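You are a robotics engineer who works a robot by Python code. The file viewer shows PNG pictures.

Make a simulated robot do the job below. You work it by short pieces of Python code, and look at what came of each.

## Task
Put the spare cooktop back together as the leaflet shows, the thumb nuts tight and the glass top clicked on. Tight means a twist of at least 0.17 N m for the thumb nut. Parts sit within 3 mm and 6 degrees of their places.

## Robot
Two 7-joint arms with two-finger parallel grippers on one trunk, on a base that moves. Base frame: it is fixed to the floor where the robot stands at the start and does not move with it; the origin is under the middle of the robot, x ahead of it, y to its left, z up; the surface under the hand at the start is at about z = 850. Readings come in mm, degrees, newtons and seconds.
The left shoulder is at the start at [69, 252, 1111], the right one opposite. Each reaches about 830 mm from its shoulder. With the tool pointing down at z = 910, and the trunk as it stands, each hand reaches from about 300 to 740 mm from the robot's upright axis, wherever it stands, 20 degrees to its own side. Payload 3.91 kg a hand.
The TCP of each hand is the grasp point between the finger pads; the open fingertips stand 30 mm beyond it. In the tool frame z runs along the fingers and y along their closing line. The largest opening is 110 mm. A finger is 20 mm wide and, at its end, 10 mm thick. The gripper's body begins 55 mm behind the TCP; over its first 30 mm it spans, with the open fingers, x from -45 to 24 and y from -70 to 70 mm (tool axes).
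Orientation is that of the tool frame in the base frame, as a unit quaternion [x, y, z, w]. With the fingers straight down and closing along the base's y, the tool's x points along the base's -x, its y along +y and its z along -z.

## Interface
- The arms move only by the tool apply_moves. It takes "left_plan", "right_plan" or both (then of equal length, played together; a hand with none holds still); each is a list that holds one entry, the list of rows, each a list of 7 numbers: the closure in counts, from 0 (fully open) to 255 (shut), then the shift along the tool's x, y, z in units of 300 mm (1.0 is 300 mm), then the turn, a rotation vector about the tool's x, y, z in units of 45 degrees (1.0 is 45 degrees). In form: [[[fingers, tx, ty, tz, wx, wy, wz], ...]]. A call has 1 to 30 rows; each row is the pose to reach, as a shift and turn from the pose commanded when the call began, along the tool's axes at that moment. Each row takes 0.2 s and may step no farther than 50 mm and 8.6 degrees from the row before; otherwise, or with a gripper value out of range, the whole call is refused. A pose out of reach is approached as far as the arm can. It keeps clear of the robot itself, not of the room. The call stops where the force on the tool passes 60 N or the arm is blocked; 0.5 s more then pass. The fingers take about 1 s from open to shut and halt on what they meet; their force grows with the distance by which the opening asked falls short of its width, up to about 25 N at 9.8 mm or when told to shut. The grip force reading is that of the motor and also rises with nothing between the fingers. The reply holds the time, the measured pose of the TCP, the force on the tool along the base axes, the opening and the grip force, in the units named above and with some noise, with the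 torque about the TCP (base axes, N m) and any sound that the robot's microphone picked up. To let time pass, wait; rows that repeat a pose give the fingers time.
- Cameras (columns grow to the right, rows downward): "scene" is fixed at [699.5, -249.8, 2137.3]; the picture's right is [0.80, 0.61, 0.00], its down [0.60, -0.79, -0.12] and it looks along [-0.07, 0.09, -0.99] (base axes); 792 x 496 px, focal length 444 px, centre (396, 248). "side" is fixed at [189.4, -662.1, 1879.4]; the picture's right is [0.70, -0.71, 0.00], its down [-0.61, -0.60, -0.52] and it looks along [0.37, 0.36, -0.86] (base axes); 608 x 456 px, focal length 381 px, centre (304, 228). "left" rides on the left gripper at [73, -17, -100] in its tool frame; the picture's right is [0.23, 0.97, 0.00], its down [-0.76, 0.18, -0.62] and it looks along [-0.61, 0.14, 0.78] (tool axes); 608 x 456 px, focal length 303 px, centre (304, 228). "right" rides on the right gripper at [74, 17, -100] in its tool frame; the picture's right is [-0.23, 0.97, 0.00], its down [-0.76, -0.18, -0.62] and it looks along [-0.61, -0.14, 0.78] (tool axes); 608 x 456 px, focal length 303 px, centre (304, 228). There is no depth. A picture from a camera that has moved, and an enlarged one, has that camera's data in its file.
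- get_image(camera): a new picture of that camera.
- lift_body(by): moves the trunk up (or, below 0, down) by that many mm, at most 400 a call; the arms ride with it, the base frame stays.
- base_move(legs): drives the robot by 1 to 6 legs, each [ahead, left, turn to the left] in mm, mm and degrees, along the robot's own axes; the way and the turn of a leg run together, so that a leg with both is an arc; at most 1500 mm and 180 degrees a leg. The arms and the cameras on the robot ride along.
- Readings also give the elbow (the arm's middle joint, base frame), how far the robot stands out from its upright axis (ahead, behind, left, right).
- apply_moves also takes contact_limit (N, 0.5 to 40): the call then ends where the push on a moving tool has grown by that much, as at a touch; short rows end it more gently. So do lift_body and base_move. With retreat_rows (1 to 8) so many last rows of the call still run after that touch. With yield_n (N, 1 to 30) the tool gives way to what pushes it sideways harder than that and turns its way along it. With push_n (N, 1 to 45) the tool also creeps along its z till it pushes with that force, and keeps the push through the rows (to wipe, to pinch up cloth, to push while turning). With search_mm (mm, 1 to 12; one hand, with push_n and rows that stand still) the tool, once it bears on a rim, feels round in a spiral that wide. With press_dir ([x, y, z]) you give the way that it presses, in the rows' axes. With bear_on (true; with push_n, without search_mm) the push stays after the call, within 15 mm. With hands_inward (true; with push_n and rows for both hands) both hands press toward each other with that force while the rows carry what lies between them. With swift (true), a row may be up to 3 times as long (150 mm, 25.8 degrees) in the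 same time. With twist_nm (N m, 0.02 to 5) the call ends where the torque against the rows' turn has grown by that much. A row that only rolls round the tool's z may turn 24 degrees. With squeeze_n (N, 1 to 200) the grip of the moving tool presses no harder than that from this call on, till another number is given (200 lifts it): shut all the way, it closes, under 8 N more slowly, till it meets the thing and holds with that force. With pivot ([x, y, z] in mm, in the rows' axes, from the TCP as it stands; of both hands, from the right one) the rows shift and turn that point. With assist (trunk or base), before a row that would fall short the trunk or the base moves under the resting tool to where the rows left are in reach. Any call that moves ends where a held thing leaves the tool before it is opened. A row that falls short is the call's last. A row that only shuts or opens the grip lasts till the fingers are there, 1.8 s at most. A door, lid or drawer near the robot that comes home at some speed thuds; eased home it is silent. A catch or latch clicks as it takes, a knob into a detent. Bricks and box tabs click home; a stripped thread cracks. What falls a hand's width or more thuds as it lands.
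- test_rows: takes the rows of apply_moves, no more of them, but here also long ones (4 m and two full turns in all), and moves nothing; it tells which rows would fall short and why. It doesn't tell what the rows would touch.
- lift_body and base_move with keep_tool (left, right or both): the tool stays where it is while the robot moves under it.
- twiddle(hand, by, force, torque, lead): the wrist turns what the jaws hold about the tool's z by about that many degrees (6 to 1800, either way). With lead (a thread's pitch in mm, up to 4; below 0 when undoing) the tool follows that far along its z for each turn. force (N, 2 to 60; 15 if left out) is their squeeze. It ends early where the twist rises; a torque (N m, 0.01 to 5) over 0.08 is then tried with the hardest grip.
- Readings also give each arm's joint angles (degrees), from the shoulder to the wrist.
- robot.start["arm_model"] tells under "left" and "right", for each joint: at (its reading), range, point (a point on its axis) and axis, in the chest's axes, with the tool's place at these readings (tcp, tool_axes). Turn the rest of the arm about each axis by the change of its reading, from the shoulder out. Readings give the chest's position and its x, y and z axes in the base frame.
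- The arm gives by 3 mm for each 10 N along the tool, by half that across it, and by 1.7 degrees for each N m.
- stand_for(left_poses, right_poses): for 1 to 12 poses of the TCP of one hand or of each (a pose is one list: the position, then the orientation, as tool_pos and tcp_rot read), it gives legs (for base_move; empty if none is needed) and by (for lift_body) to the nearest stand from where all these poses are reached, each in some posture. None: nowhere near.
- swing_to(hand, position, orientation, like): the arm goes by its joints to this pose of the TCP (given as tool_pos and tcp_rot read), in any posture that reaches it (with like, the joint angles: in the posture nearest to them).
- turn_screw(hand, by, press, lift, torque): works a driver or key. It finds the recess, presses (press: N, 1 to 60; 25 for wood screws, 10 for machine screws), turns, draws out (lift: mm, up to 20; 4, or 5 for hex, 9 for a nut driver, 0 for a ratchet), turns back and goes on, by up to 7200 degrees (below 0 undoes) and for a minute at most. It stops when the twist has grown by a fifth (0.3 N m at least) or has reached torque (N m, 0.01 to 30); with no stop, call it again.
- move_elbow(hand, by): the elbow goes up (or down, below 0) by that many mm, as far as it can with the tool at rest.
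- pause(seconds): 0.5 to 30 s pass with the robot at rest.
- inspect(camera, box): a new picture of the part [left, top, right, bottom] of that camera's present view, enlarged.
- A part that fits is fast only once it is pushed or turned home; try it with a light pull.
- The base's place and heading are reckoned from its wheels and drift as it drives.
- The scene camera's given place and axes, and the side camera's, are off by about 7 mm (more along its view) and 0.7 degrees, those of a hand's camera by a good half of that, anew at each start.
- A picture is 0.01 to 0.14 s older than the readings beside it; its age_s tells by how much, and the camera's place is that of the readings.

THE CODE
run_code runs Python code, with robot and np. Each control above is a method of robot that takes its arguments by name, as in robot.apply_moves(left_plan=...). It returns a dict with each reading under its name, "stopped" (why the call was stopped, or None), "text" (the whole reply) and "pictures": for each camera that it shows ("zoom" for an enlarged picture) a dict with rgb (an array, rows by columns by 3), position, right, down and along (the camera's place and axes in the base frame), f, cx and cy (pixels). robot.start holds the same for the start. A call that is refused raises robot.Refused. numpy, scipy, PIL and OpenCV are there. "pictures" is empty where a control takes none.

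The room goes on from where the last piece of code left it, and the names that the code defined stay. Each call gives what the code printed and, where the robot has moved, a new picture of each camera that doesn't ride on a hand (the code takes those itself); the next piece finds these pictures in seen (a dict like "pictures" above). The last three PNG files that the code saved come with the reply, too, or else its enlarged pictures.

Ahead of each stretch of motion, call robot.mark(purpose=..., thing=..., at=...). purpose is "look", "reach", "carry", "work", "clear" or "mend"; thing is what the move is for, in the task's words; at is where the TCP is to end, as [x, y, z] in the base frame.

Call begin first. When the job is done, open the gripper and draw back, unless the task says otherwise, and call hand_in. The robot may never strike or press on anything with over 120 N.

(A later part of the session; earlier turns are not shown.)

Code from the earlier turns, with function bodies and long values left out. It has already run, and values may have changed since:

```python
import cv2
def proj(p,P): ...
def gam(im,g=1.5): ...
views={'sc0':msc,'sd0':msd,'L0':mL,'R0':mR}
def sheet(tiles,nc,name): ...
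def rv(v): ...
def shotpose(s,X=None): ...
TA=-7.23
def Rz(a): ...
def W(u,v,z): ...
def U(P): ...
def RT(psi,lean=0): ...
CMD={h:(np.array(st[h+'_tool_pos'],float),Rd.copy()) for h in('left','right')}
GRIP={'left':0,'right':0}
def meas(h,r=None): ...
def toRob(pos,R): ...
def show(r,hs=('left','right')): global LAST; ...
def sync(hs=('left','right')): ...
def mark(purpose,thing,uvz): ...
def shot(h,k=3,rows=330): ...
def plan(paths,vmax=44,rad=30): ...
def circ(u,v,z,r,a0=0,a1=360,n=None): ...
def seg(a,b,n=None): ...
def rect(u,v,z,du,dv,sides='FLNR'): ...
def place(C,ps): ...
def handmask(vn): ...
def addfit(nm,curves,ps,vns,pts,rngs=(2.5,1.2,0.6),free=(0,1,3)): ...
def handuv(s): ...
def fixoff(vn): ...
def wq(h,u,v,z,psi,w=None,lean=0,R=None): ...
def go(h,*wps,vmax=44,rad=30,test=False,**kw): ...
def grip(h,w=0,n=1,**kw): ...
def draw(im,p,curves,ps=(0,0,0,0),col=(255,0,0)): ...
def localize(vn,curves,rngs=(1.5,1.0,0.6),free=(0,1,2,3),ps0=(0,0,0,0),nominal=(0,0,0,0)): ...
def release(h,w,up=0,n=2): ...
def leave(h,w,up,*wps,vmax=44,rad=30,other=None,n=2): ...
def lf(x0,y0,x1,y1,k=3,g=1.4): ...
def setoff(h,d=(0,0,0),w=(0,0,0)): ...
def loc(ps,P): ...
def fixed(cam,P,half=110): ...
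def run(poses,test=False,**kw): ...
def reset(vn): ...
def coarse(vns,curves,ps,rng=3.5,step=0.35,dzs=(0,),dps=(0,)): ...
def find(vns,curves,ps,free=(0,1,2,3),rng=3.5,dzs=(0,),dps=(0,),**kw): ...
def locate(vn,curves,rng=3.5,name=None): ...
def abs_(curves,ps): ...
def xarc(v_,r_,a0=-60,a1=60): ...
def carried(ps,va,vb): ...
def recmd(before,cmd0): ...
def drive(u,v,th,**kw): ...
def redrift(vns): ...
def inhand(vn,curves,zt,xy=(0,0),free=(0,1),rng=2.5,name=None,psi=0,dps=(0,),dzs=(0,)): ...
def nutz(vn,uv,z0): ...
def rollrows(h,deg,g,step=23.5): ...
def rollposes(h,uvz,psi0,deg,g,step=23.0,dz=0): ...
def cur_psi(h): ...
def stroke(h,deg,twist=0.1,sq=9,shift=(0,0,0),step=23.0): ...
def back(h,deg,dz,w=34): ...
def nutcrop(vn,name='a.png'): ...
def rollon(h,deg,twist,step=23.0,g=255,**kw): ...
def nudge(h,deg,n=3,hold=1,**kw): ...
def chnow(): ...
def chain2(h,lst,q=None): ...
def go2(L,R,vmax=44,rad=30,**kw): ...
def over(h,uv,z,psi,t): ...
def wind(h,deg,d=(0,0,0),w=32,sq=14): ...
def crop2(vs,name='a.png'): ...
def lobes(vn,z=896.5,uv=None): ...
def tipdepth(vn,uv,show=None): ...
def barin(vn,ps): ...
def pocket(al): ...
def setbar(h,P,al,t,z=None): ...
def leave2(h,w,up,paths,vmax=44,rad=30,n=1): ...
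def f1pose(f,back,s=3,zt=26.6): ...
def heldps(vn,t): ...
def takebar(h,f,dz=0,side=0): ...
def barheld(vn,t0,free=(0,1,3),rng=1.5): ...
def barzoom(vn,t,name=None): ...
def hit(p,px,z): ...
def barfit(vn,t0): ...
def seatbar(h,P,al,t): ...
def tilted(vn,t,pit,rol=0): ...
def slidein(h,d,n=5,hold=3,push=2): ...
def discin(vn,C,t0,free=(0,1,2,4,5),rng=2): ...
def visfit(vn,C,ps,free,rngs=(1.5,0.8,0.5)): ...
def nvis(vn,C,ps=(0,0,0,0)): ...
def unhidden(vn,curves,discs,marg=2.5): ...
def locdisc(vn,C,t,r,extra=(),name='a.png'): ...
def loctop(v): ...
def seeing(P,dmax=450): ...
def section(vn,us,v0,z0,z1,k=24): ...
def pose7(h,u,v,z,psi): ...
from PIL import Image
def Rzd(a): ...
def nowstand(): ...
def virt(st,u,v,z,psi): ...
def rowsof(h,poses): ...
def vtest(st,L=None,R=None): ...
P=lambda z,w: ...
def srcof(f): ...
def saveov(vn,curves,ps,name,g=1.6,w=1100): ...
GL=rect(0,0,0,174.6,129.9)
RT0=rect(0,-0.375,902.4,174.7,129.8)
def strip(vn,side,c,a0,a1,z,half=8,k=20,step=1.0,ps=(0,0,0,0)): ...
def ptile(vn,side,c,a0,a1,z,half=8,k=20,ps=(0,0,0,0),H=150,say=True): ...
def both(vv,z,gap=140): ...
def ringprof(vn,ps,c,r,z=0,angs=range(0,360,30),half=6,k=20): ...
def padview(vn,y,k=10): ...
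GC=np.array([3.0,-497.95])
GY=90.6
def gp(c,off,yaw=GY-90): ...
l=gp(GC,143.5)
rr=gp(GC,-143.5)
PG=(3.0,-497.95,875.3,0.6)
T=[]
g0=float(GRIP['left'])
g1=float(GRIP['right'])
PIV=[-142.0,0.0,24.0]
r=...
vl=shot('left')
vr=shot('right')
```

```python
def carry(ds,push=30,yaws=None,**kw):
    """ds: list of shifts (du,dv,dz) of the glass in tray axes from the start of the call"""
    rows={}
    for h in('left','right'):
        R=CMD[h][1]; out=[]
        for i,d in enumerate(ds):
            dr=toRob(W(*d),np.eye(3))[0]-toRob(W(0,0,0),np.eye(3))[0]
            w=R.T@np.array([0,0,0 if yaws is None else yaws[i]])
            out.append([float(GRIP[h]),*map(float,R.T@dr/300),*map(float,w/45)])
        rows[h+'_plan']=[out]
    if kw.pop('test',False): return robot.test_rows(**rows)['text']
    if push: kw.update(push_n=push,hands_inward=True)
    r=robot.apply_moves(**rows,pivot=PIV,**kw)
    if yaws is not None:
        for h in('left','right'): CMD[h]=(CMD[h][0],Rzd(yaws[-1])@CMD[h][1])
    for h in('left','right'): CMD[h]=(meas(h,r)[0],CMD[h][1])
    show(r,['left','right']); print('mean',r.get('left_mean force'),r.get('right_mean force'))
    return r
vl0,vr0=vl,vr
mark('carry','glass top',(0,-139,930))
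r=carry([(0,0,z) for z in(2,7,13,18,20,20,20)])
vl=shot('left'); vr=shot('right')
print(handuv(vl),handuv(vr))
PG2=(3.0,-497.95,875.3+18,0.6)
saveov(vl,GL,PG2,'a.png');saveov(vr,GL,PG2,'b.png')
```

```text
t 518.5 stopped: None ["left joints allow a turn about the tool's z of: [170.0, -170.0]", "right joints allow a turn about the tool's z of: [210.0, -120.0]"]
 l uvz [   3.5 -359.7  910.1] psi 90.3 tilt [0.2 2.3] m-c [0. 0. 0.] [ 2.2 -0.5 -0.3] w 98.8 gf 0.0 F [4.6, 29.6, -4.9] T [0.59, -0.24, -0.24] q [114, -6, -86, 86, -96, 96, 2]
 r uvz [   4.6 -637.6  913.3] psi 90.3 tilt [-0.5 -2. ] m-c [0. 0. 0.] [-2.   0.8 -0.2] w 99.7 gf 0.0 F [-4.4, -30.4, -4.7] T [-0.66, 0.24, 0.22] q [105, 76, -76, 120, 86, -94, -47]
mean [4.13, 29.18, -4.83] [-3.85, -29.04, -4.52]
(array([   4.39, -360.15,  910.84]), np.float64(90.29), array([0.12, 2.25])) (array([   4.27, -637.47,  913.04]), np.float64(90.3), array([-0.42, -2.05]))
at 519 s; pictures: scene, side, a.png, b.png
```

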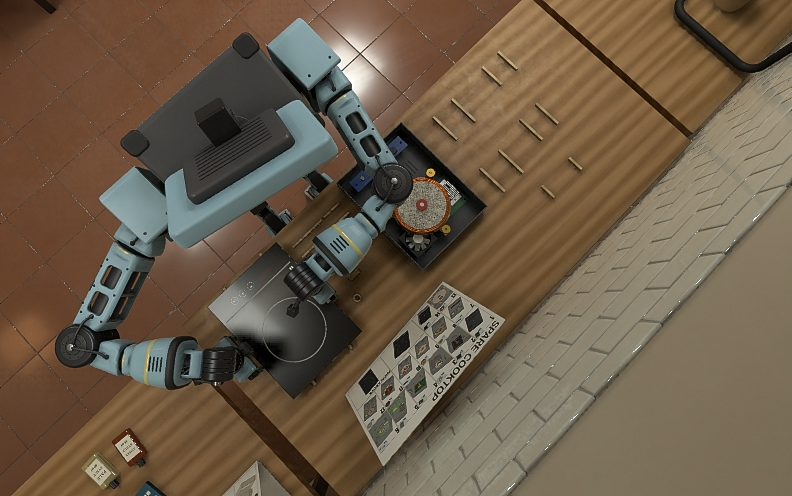

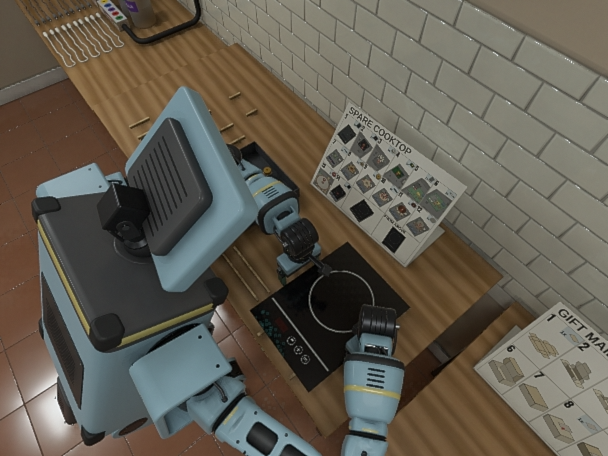

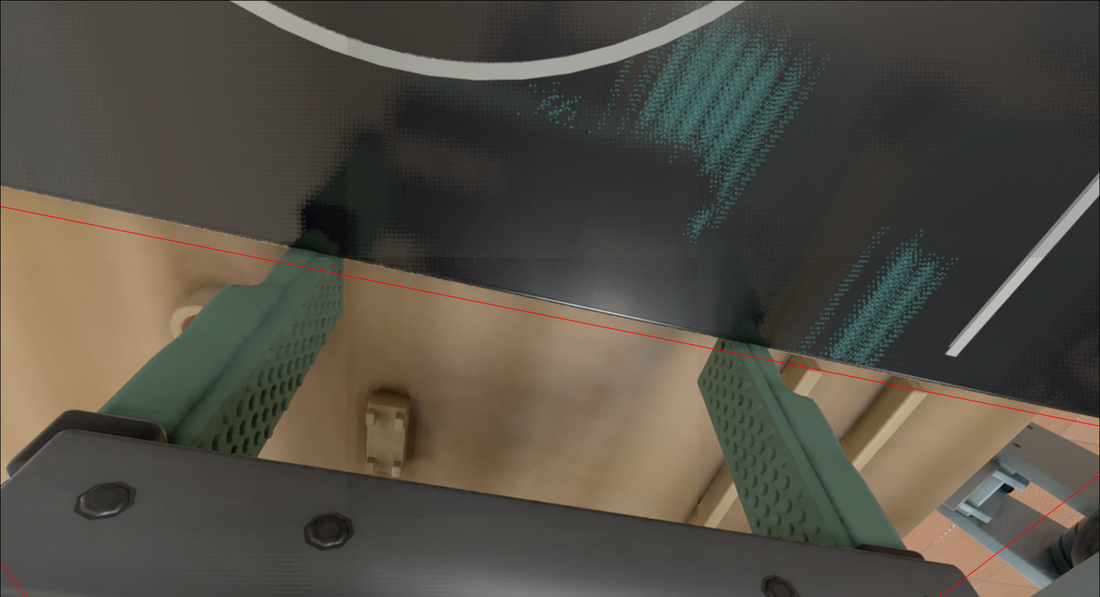

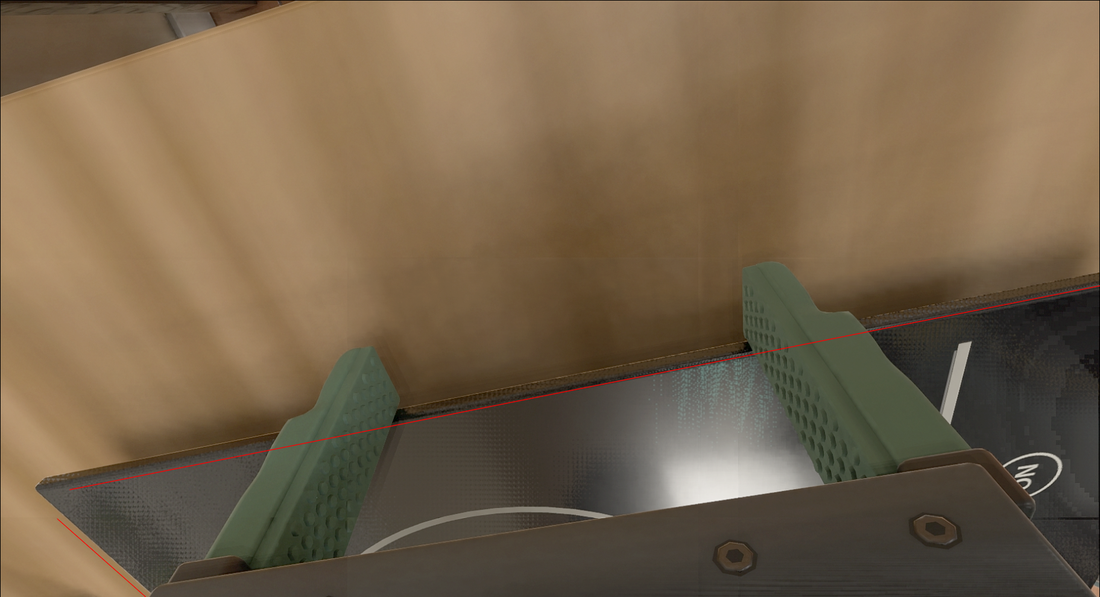

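```python
n=24
s=np.arange(1,n+1)/n
# trapezoid with smooth ends
vel=np.minimum(1,np.minimum((np.arange(n)+0.7)/5,(n-np.arange(n)-0.3)/5)); s=np.cumsum(vel)/vel.sum()
def sm(x): x=np.clip(x,0,1); return x*x*(3-2*x)
zz=47*sm((np.arange(1,n+1))/8)-7*sm((np.arange(1,n+1)-19)/5)
ds=[(-2.8*a,497.3*a,z) for a,z in zip(s,zz)]+[(-2.8,497.3,40)]*2
yw=[-0.3*a for a in s]+[-0.3]*2
print(np.round(ds).tolist())
t=carry(ds,yaws=yw,test=True); print(t)
assert 'fall short' not in t
r=carry(ds,yaws=yw)
vl=shot('left'); vr=shot('right')
print(handuv(vl),handuv(vr))
saveov(vl,RT0,(0,0,0,0),'a.png');saveov(vr,RT0,(0,0,0,0),'b.png')
```

```text
[[-0.0, 4.0, 2.0], [-0.0, 12.0, 7.0], [-0.0, 26.0, 15.0], [-0.0, 45.0, 24.0], [-0.0, 69.0, 32.0], [-1.0, 95.0, 40.0], [-1.0, 120.0, 45.0], [-1.0, 146.0, 47.0], [-1.0, 172.0, 47.0], [-1.0, 197.0, 47.0], [-1.0, 223.0, 47.0], [-1.0, 249.0, 47.0], [-2.0, 274.0, 47.0], [-2.0, 300.0, 47.0], [-2.0, 326.0, 47.0], [-2.0, 351.0, 47.0], [-2.0, 377.0, 47.0], [-2.0, 402.0, 47.0], [-2.0, 428.0, 47.0], [-3.0, 452.0, 46.0], [-3.0, 471.0, 45.0], [-3.0, 485.0, 42.0], [-3.0, 494.0, 41.0], [-3.0, 497.0, 40.0], [-3.0, 497.0, 40.0], [-3.0, 497.0, 40.0]]
every row is in reach
t 523.8 stopped: stopped in row 25 (right hand): the arm was blocked (hand on the other arm); the commanded pose is now the measured one ["left joints allow a turn about the tool's z of: [140.0, -200.0]", "right joints allow a turn about the tool's z of: [110.0, -170.0]", 'the right upper arm leant on something, up to 30 N', 'stops so far: 1', 'stopped in row 25 (right hand): the arm was blocked (hand on the other arm); the commanded pose is now the measured one']
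 l uvz [ -0.1  55.8 956.4] psi 91.4 tilt [ 0. -2.] m-c [0. 0. 0.] [-1.9  0.3  1.1] w 99.0 gf 0.0 F [0.3, 3.2, -0.3] T [-0.38, 0.09, 0.06] q [108, 67, -71, 124, -87, 98, -32]
 r uvz [  2.2 -67.1 956.6] psi 89.6 tilt [-0.5  1.7] m-c [0. 0. 0.] [ 1.6  0.3 -0.7] w 99.8 gf 0.1 F [-0.1, -2.7, -0.9] T [0.31, -0.06, 0.0] q [114, -18, -78, 71, 82, -100, -2]
mean None None
(array([ -0.2 ,  55.63, 955.96]), np.float64(91.31), array([ 0.04, -1.92])) (array([  1.56, -67.21, 956.48]), np.float64(89.63), array([-0.52,  1.56]))
at 524 s; pictures: scene, side, a.png, b.png
```

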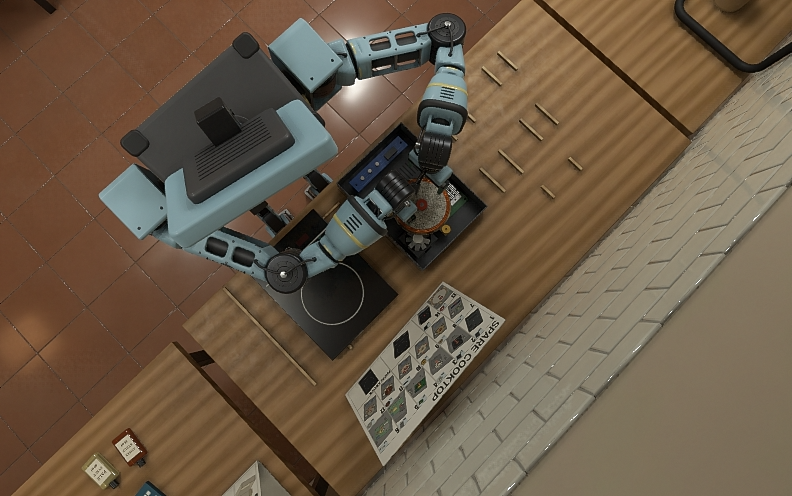

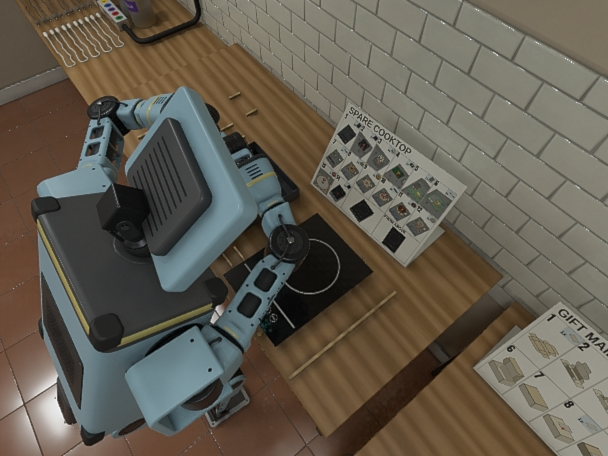

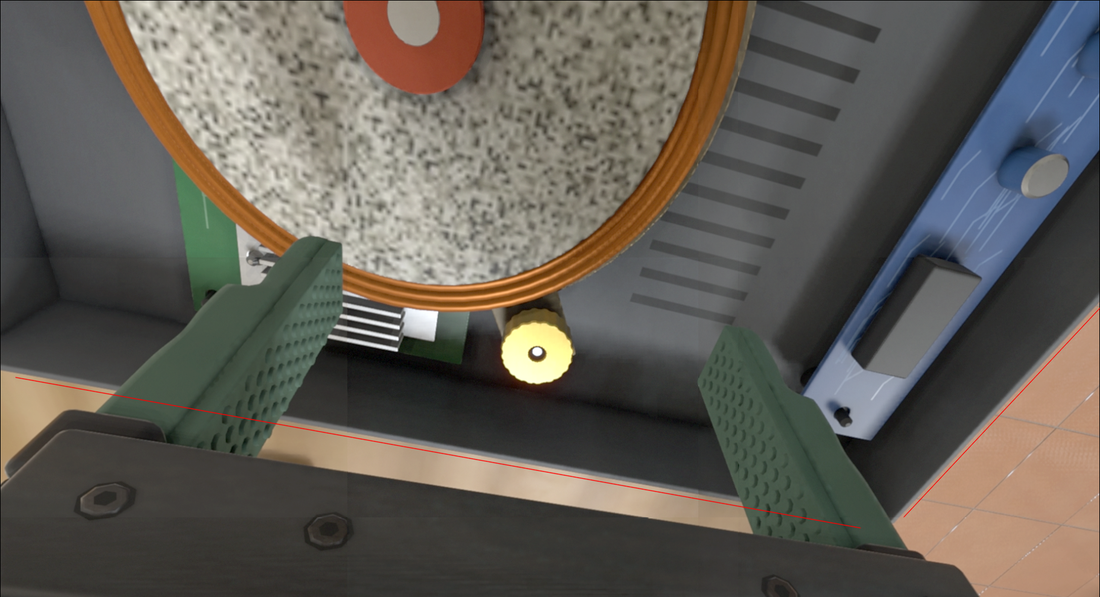

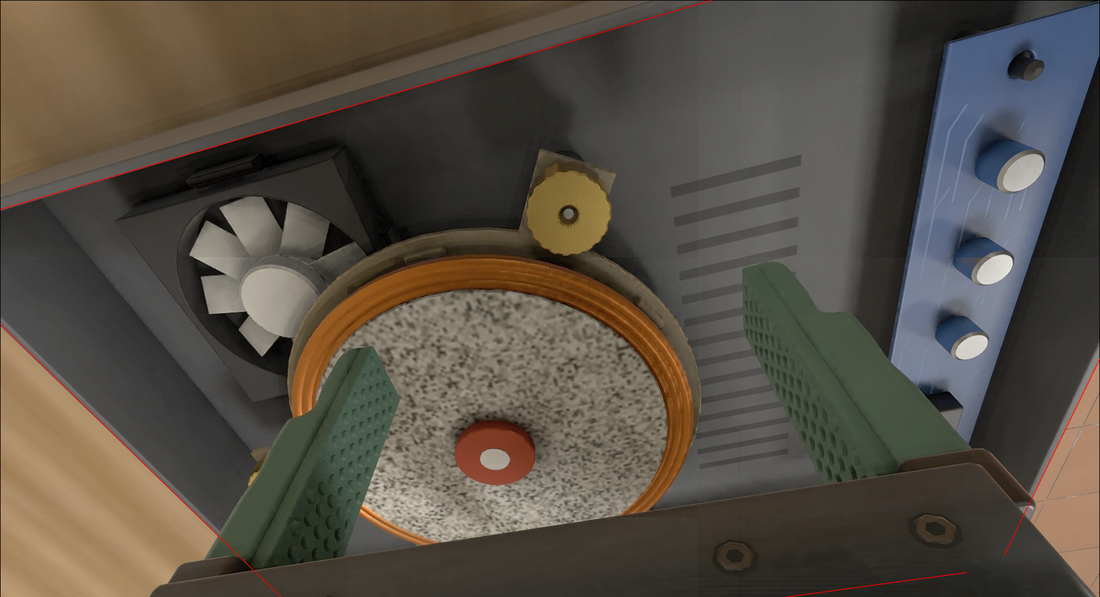

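```python
print(r['text'])
sg=fixed('scene',W(0,-380,875),290); ig=fixed('side',W(0,-380,875),290)
Image.fromarray(gam(views[sg]['rgb'],1.5)).resize((1100,1100)).save('a.png');Image.fromarray(gam(views[ig]['rgb'],1.5)).resize((1100,1100)).save('b.png')
s3=fixed('scene',W(0,0,1050),160); Image.fromarray(gam(views[s3]['rgb'],1.5)).resize((900,900)).save('c.png')
```

```text
time: 523.8
left_tool_pos: [557.2, 74.9, 956.5]
left_tcp_rot: [-0.662, 0.749, -0.011, -0.013]
left_ft_force: [0.3, 3.2, -0.3]
left_torque: [-0.38, 0.09, 0.06]
left_width: 99.0
left_grip_force: 0.0
left_joint angles: [108.1, 67.1, -70.7, 124.1, -87.3, 98.4, -32.2]
left_elbow: [397.6, 339.0, 1091.7]
right_tool_pos: [541.4, -47.0, 956.7]
right_tcp_rot: [-0.65, 0.759, 0.013, 0.008]
right_ft_force: [-0.1, -2.7, -0.9]
right_torque: [0.31, -0.06, 0.0]
right_width: 99.8
right_grip_force: 0.1
right_joint angles: [114.4, -17.8, -78.1, 70.7, 81.9, -99.5, -2.1]
right_elbow: [455.7, -344.1, 1093.2]
left joints allow a turn about the tool's z of: [140.0, -200.0]
right joints allow a turn about the tool's z of: [110.0, -170.0]
the right upper arm leant on something, up to 30 N
trunk travel left (down, up): [-376.0, 139.0]
robot x, y, heading: [102.7, -165.2, -8.3]
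stands out: [484.0, 299.0, 620.0, 321.0]
chest position: [152.1, -175.5, 1121.1]
chest axes: [[0.8661, -0.1264, -0.4837], [0.1444, 0.9895, -0.0002], [0.4786, -0.0696, 0.8753]]
stops so far: 1
stopped in row 25 (right hand): the arm was blocked (hand on the other arm); the commanded pose is now the measured one
at 524 s; pictures: a.png, b.png, c.png
```

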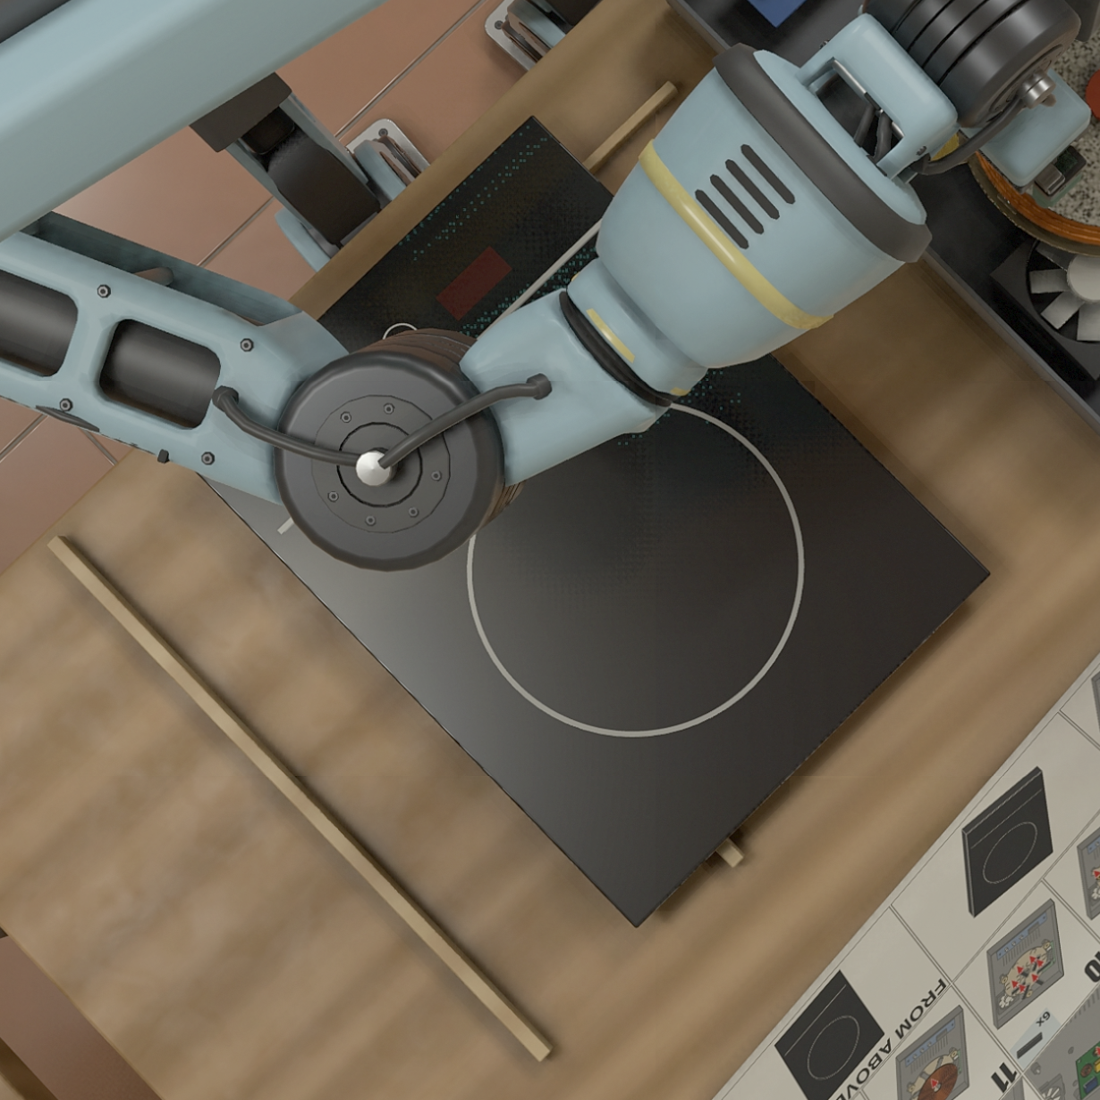

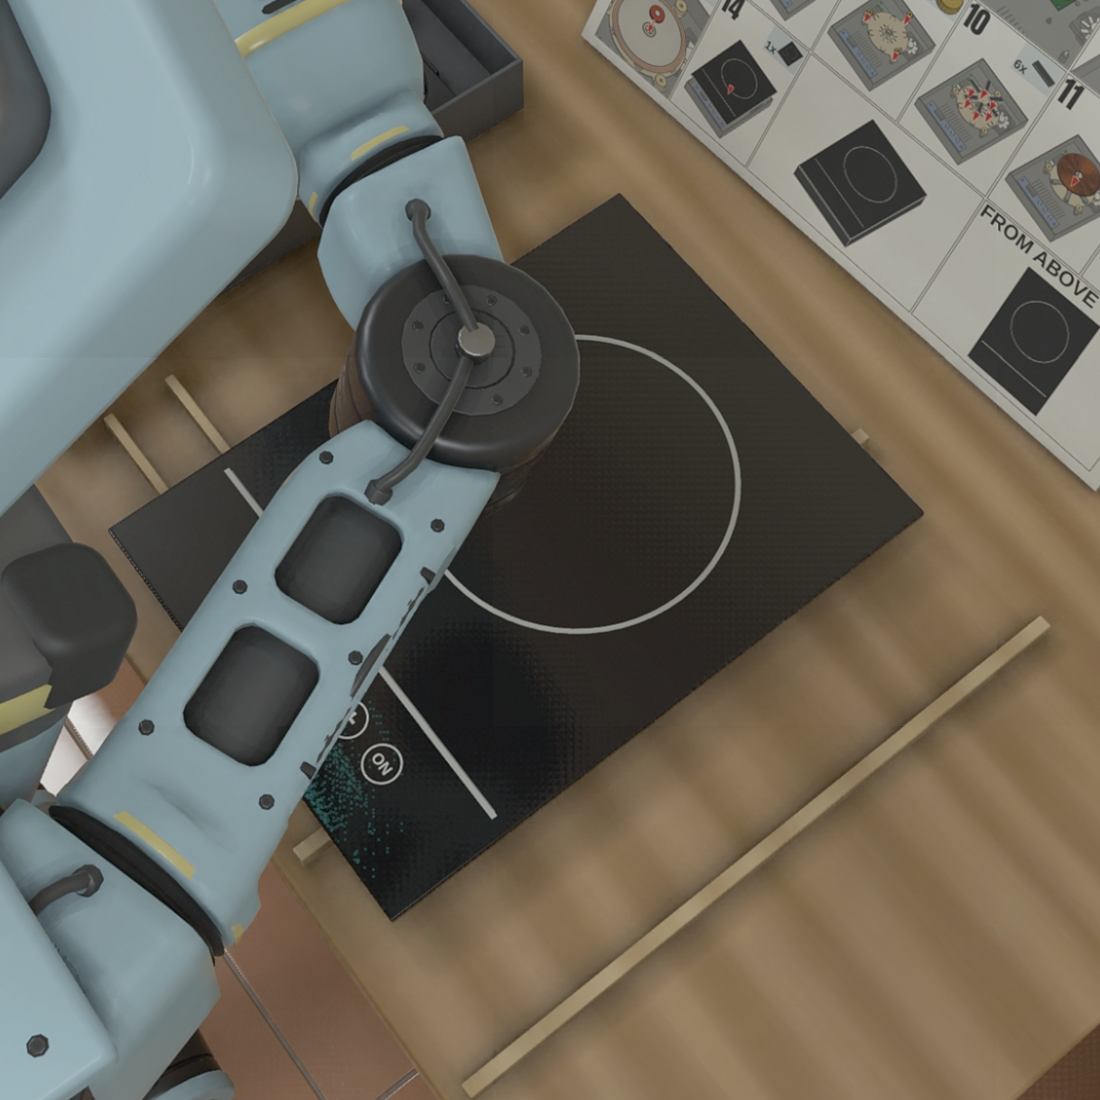

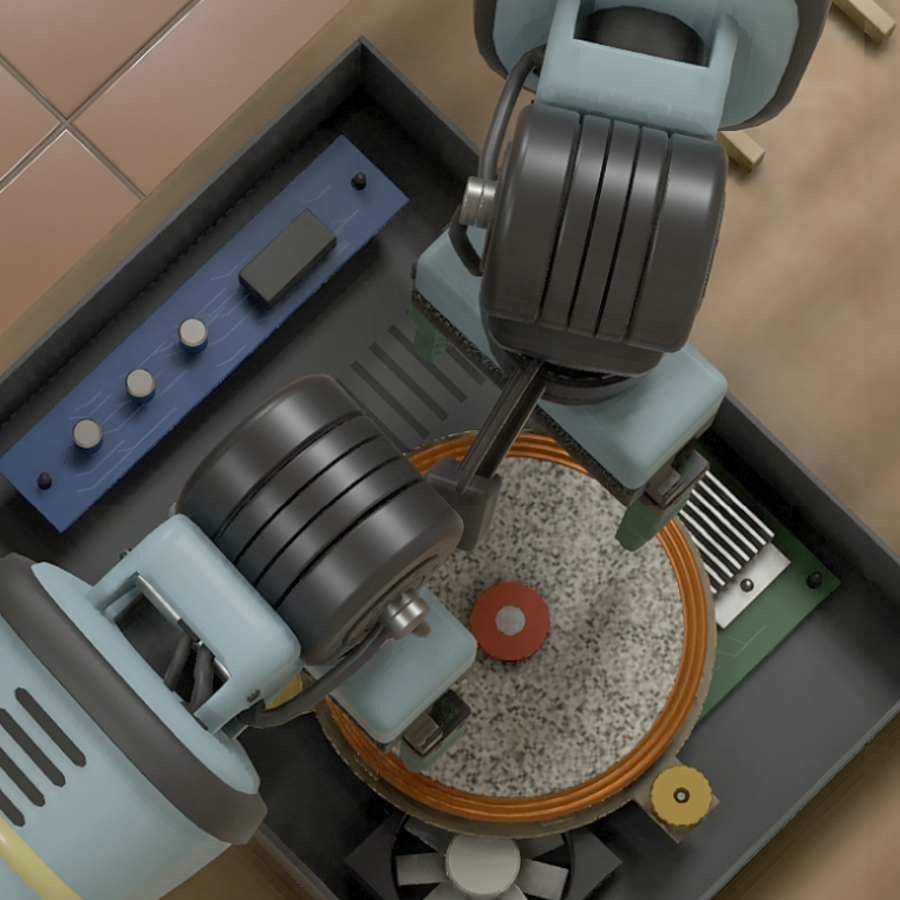

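```python
RING=[circ(40.2,0,0,85.6),circ(40.2,0,0,88.5)]
LINE=[seg((-106.95,-115,0),(-106.95,115,0)),seg((-103.2,-115,0),(-103.2,115,0))]
print(hit(views[sg],np.array([990,573])*views[sg]['rgb'].shape[1]/1100,875),hit(views[sg],np.array([640,927])*views[sg]['rgb'].shape[1]/1100,875),hit(views[sg],np.array([533,116])*views[sg]['rgb'].shape[1]/1100,875))
k=views[ig]['rgb'].shape[1]/1100;k2=views[ig]['rgb'].shape[0]/1100
from scipy.optimize import least_squares
def tri(obs):
    def f(x): return np.concatenate([(proj(views[vn],W(*x)[None])[0]-np.array(px)*np.array(views[vn]['rgb'].shape[1::-1])/1100) for vn,px in obs])
    o=least_squares(f,[0,-370,875]); return o.x.round(1),np.abs(o.fun).max().round(1)
print('FL',tri([(sg,(990,573)),(ig,(620,194))]))
print('FR',tri([(sg,(640,927)),(ig,(923,513))]))
print('NL',tri([(sg,(533,116)),(ig,(109,530))]))
GM=rect(0,0,0,174.5,129.6)+RING
c=np.mean([tri([(sg,(640,927)),(ig,(923,513))])[0],tri([(sg,(533,116)),(ig,(109,530))])[0]],0)
pg=find([sg,ig],GM,(c[0],c[1],c[2],0),free=(0,1,2,3,4,5),rng=4,dps=(-2,-1,0,1,2))
saveov(sg,GM,pg,'a.png');saveov(ig,GM,pg,'b.png')
```

```text
[ 169.6 -223.8  874.9] [ 170.  -480.2  874.9] [-177.1 -224.1  874.9]
FL (array([ 170.8, -225. ,  873.1]), np.float64(0.8))
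FR (array([ 171.6, -482.7,  870. ]), np.float64(0.0))
NL (array([-177.4, -224.2,  873.3]), np.float64(0.1))
fit ['sc196', 'si197'] [  -3.64 -354.09  874.45   -0.07    0.01    0.03] n 1951 med 0.20 in 70%
at 524 s; pictures: a.png, b.png
```

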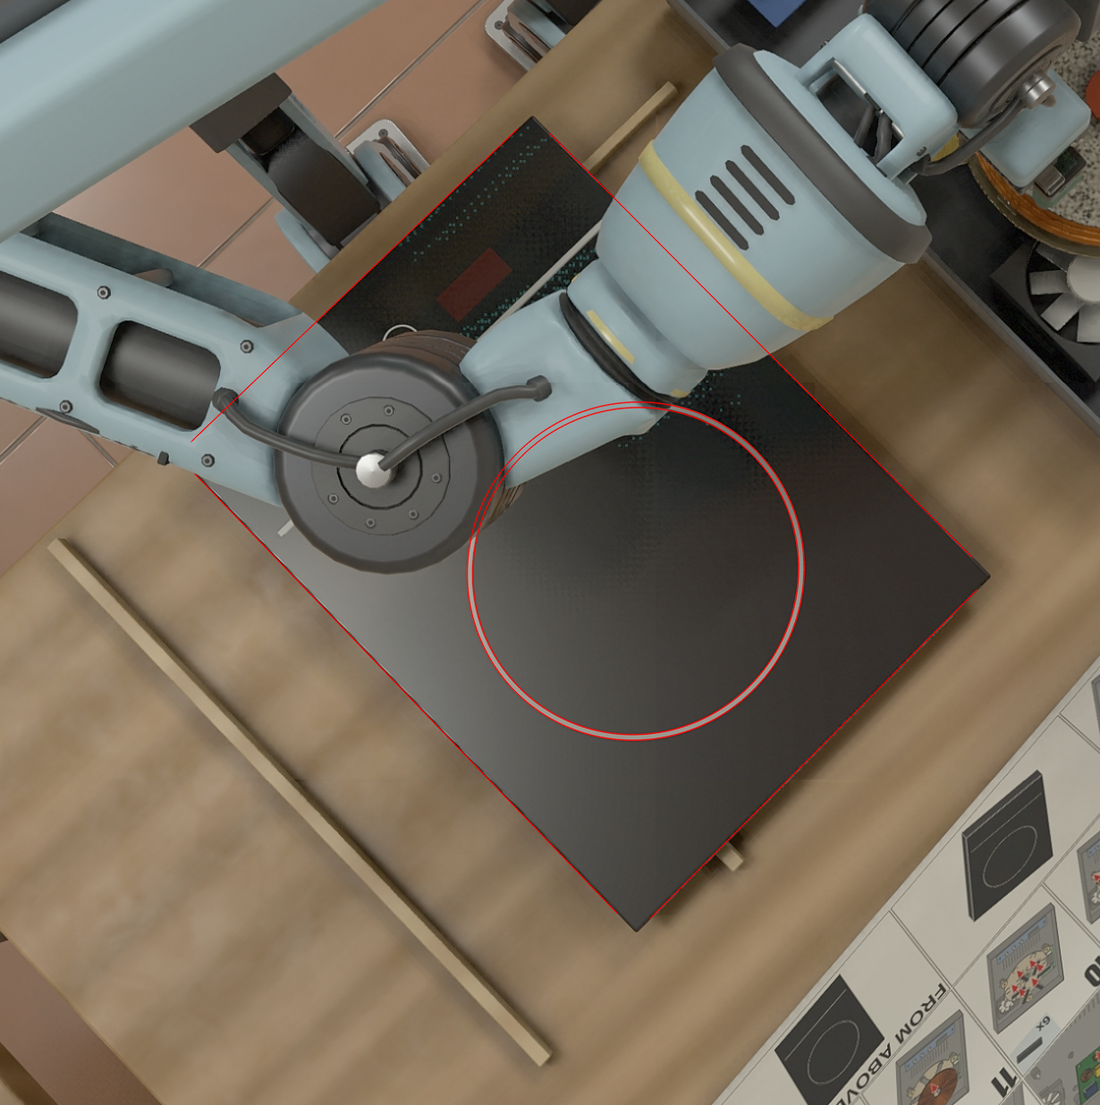

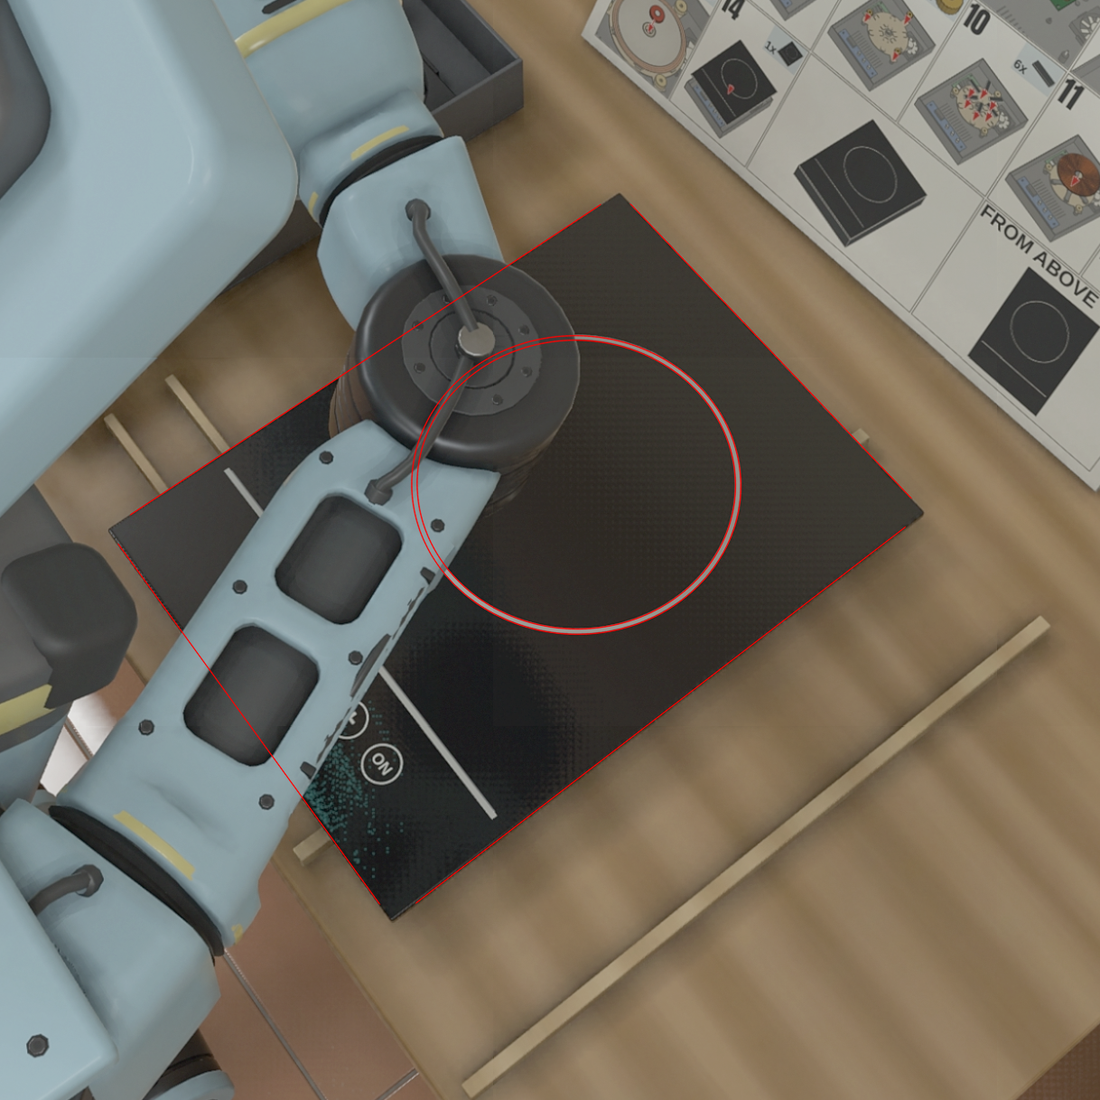

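```python
kk=np.array(views[ig]['rgb'].shape[1::-1])/1100
print('sticks',hit(views[ig],np.array([171,378])*kk,862),hit(views[ig],np.array([109,418])*kk,862))
sync()
vl=shot('left');vr=shot('right')
loctop(vl);loctop(vr);redrift([vl,vr])
saveov(vl,RT0,(0,0,0,0),'a.png');saveov(vr,RT0,(0,0,0,0),'b.png')
print(srcof(RT))
def RL(h,psi,a):
    ax=Rz(TA)@Rz(psi-90)@np.array([1.,0,0]); s=-1 if h=='left' else 1
    return rv(np.radians(s*a)*ax)@RT(psi)
for h in('left','right'): print(h,(Rz(-TA)@RL(h,90.4,12)[:,2]).round(3))
GC=np.array([0.4,-354.9]);GY=90.42
l=gp(GC,153,GY-90);rr=gp(GC,-153,GY-90)
LP=[wq('left',0,-120,953,GY,100,R=RL('left',GY,9)),wq('left',l[0],l[1],925,GY,100,R=RL('left',GY,12))]
RP=[wq('right',2,-400,955,GY,100,R=RL('right',GY,9)),wq('right',rr[0],rr[1],925,GY,100,R=RL('right',GY,12))]
pL=plan({'left':LP},32,30)['left'];pR=plan({'right':RP},40,30)['right']
pL=[(CMD['left'][0],CMD['left'][1],GRIP['left'])]*(len(pR)-len(pL))+pL
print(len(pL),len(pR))
for a,b in zip(pL,pR): print(U(a[0]).round(0),U(b[0]).round(0))
run({'left':pL,'right':pR},test=True)
```

```text
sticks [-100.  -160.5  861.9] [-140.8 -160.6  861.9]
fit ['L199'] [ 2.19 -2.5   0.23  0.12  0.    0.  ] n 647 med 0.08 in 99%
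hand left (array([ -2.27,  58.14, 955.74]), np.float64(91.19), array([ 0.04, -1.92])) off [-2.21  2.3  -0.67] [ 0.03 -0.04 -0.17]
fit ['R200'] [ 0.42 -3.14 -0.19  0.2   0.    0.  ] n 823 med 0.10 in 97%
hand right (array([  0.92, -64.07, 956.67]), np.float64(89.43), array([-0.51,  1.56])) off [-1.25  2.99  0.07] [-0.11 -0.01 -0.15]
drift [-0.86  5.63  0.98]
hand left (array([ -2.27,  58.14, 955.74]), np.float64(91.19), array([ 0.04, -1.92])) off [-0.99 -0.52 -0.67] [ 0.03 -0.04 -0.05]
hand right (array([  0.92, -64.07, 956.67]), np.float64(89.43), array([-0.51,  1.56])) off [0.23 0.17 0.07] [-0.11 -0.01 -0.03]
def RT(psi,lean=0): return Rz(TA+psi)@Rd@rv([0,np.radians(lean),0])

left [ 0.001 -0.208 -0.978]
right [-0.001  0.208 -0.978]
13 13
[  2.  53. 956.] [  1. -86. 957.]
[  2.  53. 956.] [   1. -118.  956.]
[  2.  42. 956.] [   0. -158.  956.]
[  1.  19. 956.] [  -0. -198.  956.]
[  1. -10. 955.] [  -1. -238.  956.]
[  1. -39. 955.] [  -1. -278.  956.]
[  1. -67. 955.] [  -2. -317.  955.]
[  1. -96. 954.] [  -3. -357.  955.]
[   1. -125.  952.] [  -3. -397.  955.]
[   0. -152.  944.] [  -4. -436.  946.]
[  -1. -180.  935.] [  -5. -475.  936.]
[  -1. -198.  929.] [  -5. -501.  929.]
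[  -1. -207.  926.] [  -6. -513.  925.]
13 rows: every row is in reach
at 524 s; pictures: scene, side, a.png, b.png
```

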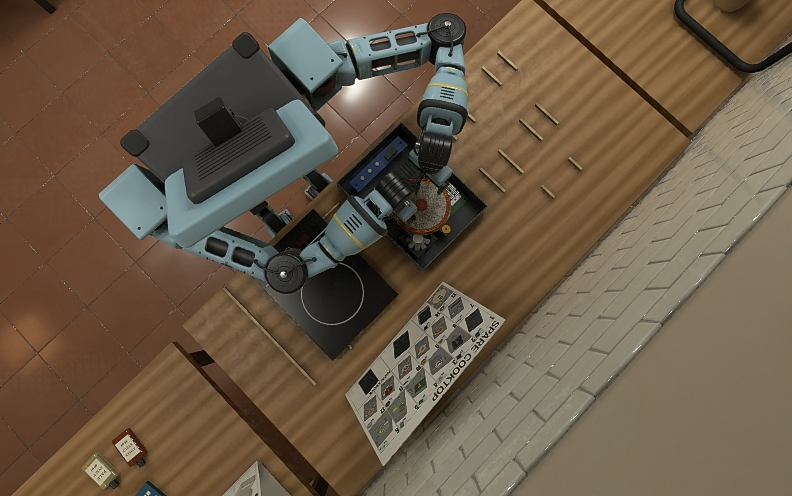

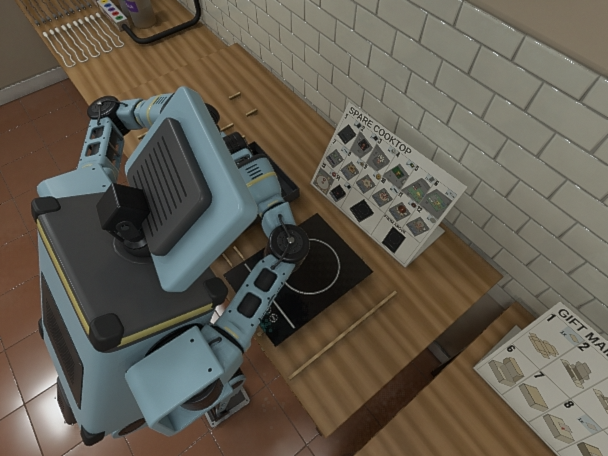

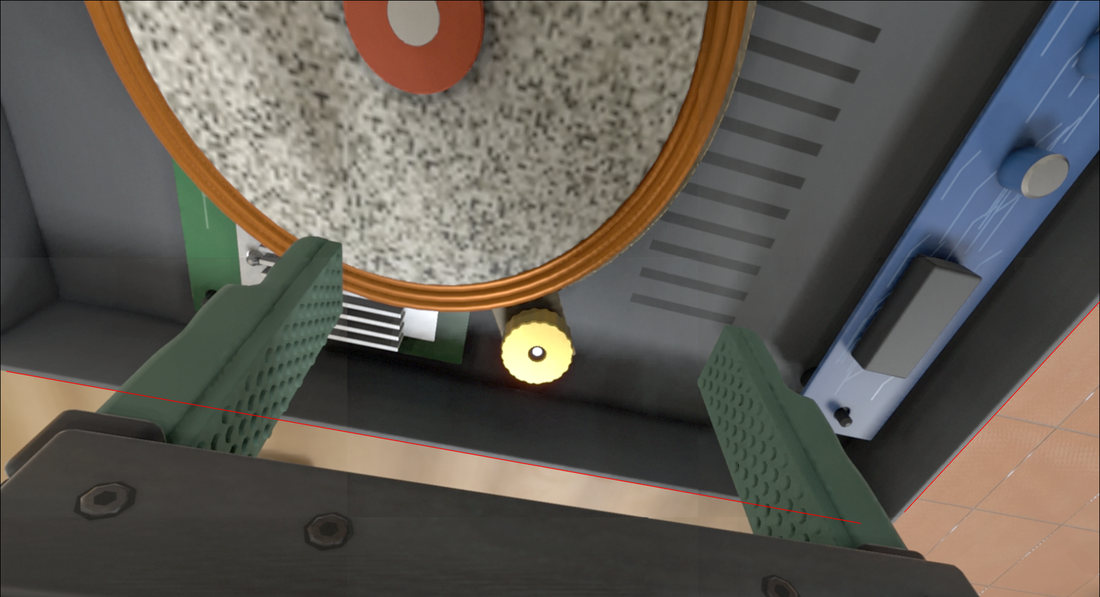

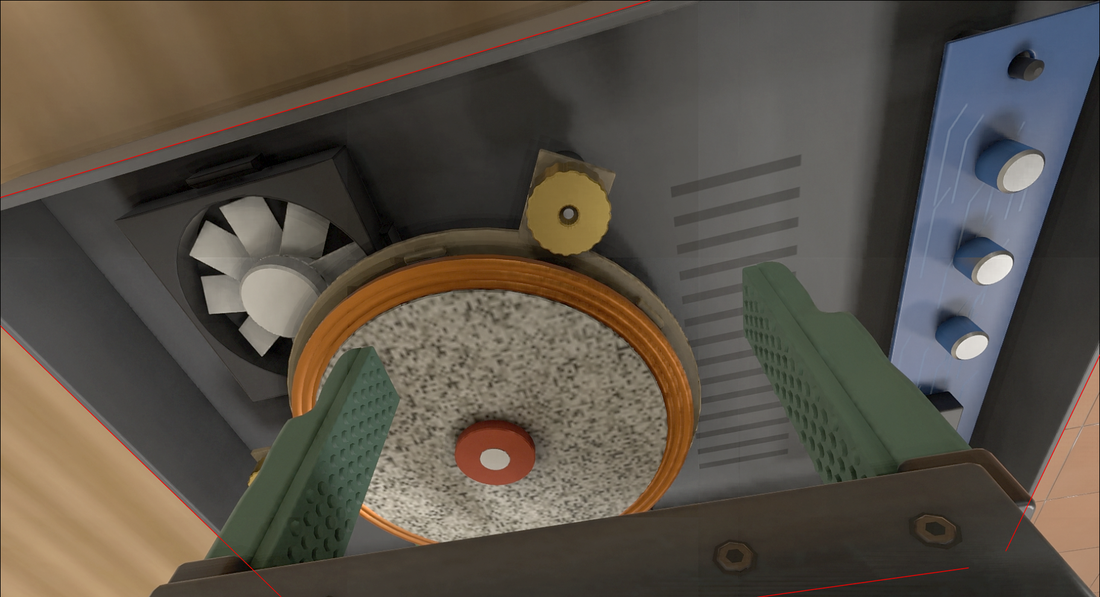

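```python
vlT,vrT=vl,vr
mark('mend','glass top',(rr[0],rr[1],925))
r=run({'left':pL,'right':pR})
sync()
vl=shot('left'); vr=shot('right'); fixoff(vl);fixoff(vr)
PG=(0.4,-354.9,874.5,0.42)
saveov(vl,GM,PG,'a.png');saveov(vr,GM,PG,'b.png')
T=[]
for a in [('v',130,-130,-90),('v',130,-30,30),('v',130,80,120)]: T.append(ptile(vl,*a,0,ps=PG,half=10,k=16))
for a in [('v',-130,-130,-90),('v',-130,-30,30),('v',-130,120,165),('u',175,-125,-90)]: T.append(ptile(vr,*a,0,ps=PG,half=10,k=16))
for a in [('v',-130,-40,0),('v',-130,60,100),('u',175,-60,0),('u',-175,-10,30)]: T.append(ptile(vrT,*a,902.4,half=8,k=20))
for a in [('v',130,-40,0),('v',130,130,160),('u',-175,60,120)]: T.append(ptile(vlT,*a,902.4,half=8,k=20))
sheet(T,4,'c.png')
```

```text
t 527.0 stopped: None ["left joints allow a turn about the tool's z of: [170.0, -180.0]", "right joints allow a turn about the tool's z of: [200.0, -140.0]", 'stops so far: 1']
 l uvz [  -2.9 -201.7  922.2] psi 90.2 tilt [  0.  -11.3] m-c [-3.2  0.1 -3.5] [ 0.6 -0.1 -0.2] w 99.0 gf 0.1 F [0.2, 0.4, -0.9] T [-0.02, -0.02, 0.01] q [106, 28, -76, 117, -96, 90, -3]
 r uvz [   1.2 -506.9  928.8] psi 90.8 tilt [ 0.2 11.7] m-c [0.1 1.2 3.9] [-0.4 -0.3  0.3] w 99.8 gf 0.0 F [0.0, -0.4, 0.5] T [0.04, -0.02, -0.01] q [100, 64, -68, 124, 92, -89, -32]
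hand left (array([  -2.77, -202.17,  922.13]), np.float64(90.15), array([ -0.07, -11.35])) off [ 0.15 -0.47 -0.07] [-0.03  0.09 -0.08]
hand right (array([   0.66, -507.38,  928.44]), np.float64(90.72), array([ 0.19, 11.61])) off [-0.52 -0.47 -0.37] [-0.05  0.02 -0.04]
L201 v 130 (-130, -90) [('120.56', '-1.1'), ('128.44', '-0.3'), ('128.94', '+4.6'), ('129.44', '-3.5'), ('129.94', '+1.9'), ('130.50', '-0.2')]
L201 v 130 (-30, 30) [('124.94', '-0.2'), ('128.31', '+0.2'), ('128.94', '+3.2'), ('129.44', '-2.6'), ('129.94', '+2.6'), ('130.94', '+0.2'), ('132.19', '+0.1'), ('133.44', '+0.1'), ('133.94', '+0.1'), ('136.81', '+0.1')]
L201 v 130 (80, 120) [('128.38', '-0.3'), ('128.94', '+0.3'), ('129.44', '-0.7'), ('129.88', '+2.3'), ('130.88', '+0.2'), ('132.00', '+0.2'), ('133.12', '+0.2'), ('133.62', '+0.2')]
R202 v -130 (-130, -90) [('-139.31', '-0.6'), ('-138.56', '-0.8'), ('-137.12', '-0.5'), ('-135.25', '-0.6'), ('-134.69', '-0.3'), ('-134.25', '+3.8'), ('-133.44', '-4.1'), ('-133.00', '+4.9'), ('-132.56', '-4.3'), ('-132.12', '+0.7'), ('-130.12', '-0.2'), ('-129.62', '+1.1'), ('-129.00', '-0.6'), ('-128.56', '+2.6'), ('-128.12', '-1.3'), ('-127.75', '-1.4'), ('-127.31', '+1.9'), ('-126.81', '-0.6'), ('-126.31', '+0.3'), ('-125.50', '+0.2'), ('-125.12', '-0.2'), ('-124.19', '+0.2'), ('-123.50', '-0.2'), ('-121.31', '-0.1'), ('-120.31', '+0.2')]
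R202 v -130 (-30, 30) [('-139.88', '-0.3'), ('-139.56', '+0.1'), ('-139.19', '-0.7'), ('-138.75', '+0.2'), ('-138.00', '+0.1'), ('-137.56', '-0.7'), ('-135.44', '-0.7'), ('-134.88', '-0.1'), ('-134.38', '+2.5'), ('-133.56', '-3.6'), ('-133.19', '+3.5'), ('-132.69', '-4.7'), ('-130.44', '-0.2'), ('-129.88', '+3.0'), ('-128.88', '-1.0'), ('-128.06', '+1.8'), ('-127.75', '-0.8'), ('-127.38', '+3.0'), ('-126.56', '+0.8')]
R202 v -130 (120, 165) [('-139.69', '-0.2'), ('-138.81', '-0.1'), ('-134.56', '+0.3'), ('-133.81', '-0.9'), ('-133.38', '+1.4'), ('-132.88', '-4.7'), ('-132.44', '+1.1'), ('-129.88', '+0.8'), ('-128.88', '+0.6'), ('-128.38', '-0.3'), ('-127.81', '+0.6'), ('-126.75', '+0.2'), ('-124.31', '+0.2'), ('-122.94', '+0.2'), ('-120.50', '+0.1')]
R202 u 175 (-125, -90) [('169.69', '-0.1'), ('170.44', '+0.1'), ('173.38', '-0.3'), ('173.94', '+2.6'), ('174.62', '-0.6')]
R200 v -130 (-40, 0) [('-137.75', '+0.4'), ('-137.50', '+0.4'), ('-137.25', '+0.4'), ('-137.00', '+0.4'), ('-136.75', '+0.4'), ('-136.50', '+0.3'), ('-136.25', '+0.4'), ('-135.50', '+0.3'), ('-135.25', '+0.3'), ('-135.00', '+0.3'), ('-134.40', '+0.2'), ('-133.90', '+0.2'), ('-133.20', '+1.2'), ('-132.75', '+0.3'), ('-132.55', '+0.2'), ('-132.25', '+0.2'), ('-132.00', '+0.2'), ('-131.75', '+0.2'), ('-131.55', '+0.2'), ('-131.25', '+0.2'), ('-131.05', '+0.2'), ('-130.75', '+0.2'), ('-130.40', '+0.3'), ('-130.10', '-1.7'), ('-129.85', '+1.4'), ('-129.50', '+0.7'), ('-129.20', '-0.2'), ('-127.85', '+0.1'), ('-127.60', '-0.5'), ('-127.10', '-2.8'), ('-126.80', '+0.1'), ('-126.30', '+0.2'), ('-125.80', '+0.1'), ('-124.50', '+0.2')]
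R200 v -130 (60, 100) [('-136.15', '-0.5'), ('-134.85', '-0.4'), ('-134.30', '-0.2'), ('-133.30', '+1.1'), ('-130.50', '+0.2'), ('-130.15', '-2.0'), ('-129.85', '+0.6'), ('-129.55', '+0.5'), ('-127.70', '-0.2'), ('-127.50', '+0.3'), ('-127.15', '-7.9'), ('-126.85', '+0.5'), ('-126.30', '+0.2'), ('-125.75', '-0.2'), ('-125.50', '-0.3'), ('-123.80', '-0.2'), ('-123.35', '-0.2'), ('-122.95', '+0.8'), ('-122.20', '+0.2')]
R200 u 175 (-60, 0) [('171.60', '+1.2'), ('172.25', '+0.8'), ('172.95', '-0.7'), ('173.50', '+0.1'), ('174.25', '-0.5'), ('174.70', '+2.1'), ('175.30', '-0.3')]
R200 u -175 (-10, 30) [('-182.80', '+1.2'), ('-182.45', '+1.0'), ('-182.15', '+0.8'), ('-181.75', '+0.8'), ('-181.50', '+0.5'), ('-181.20', '-0.9'), ('-180.75', '+2.0'), ('-180.40', '+0.5'), ('-180.05', '+0.5'), ('-179.70', '+0.4'), ('-179.35', '+0.4'), ('-179.00', '+0.4'), ('-178.65', '+0.4'), ('-178.30', '+0.3'), ('-177.95', '+0.3'), ('-177.65', '+0.3'), ('-177.25', '+0.3'), ('-176.95', '+0.3'), ('-176.60', '+0.3'), ('-176.25', '+0.3'), ('-175.90', '+0.3'), ('-175.45', '+0.4'), ('-175.35', '+0.4'), ('-175.00', '-1.0'), ('-174.75', '+0.6'), ('-174.15', '+0.2'), ('-173.80', '+0.2'), ('-173.50', '+0.2'), ('-173.05', '-1.1'), ('-172.50', '-2.6'), ('-171.90', '-0.8'), ('-171.50', '+0.1'), ('-170.00', '+0.1')]
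L199 v 130 (-40, 0) [('127.00', '+1.5'), ('129.40', '+1.2')]
L199 v 130 (130, 160) [('127.00', '+1.0'), ('129.35', '+1.3')]
L199 u -175 (60, 120) [('-174.60', '-0.7'), ('-172.35', '-1.4')]
at 527 s; pictures: scene, side, a.png, b.png, c.png
```

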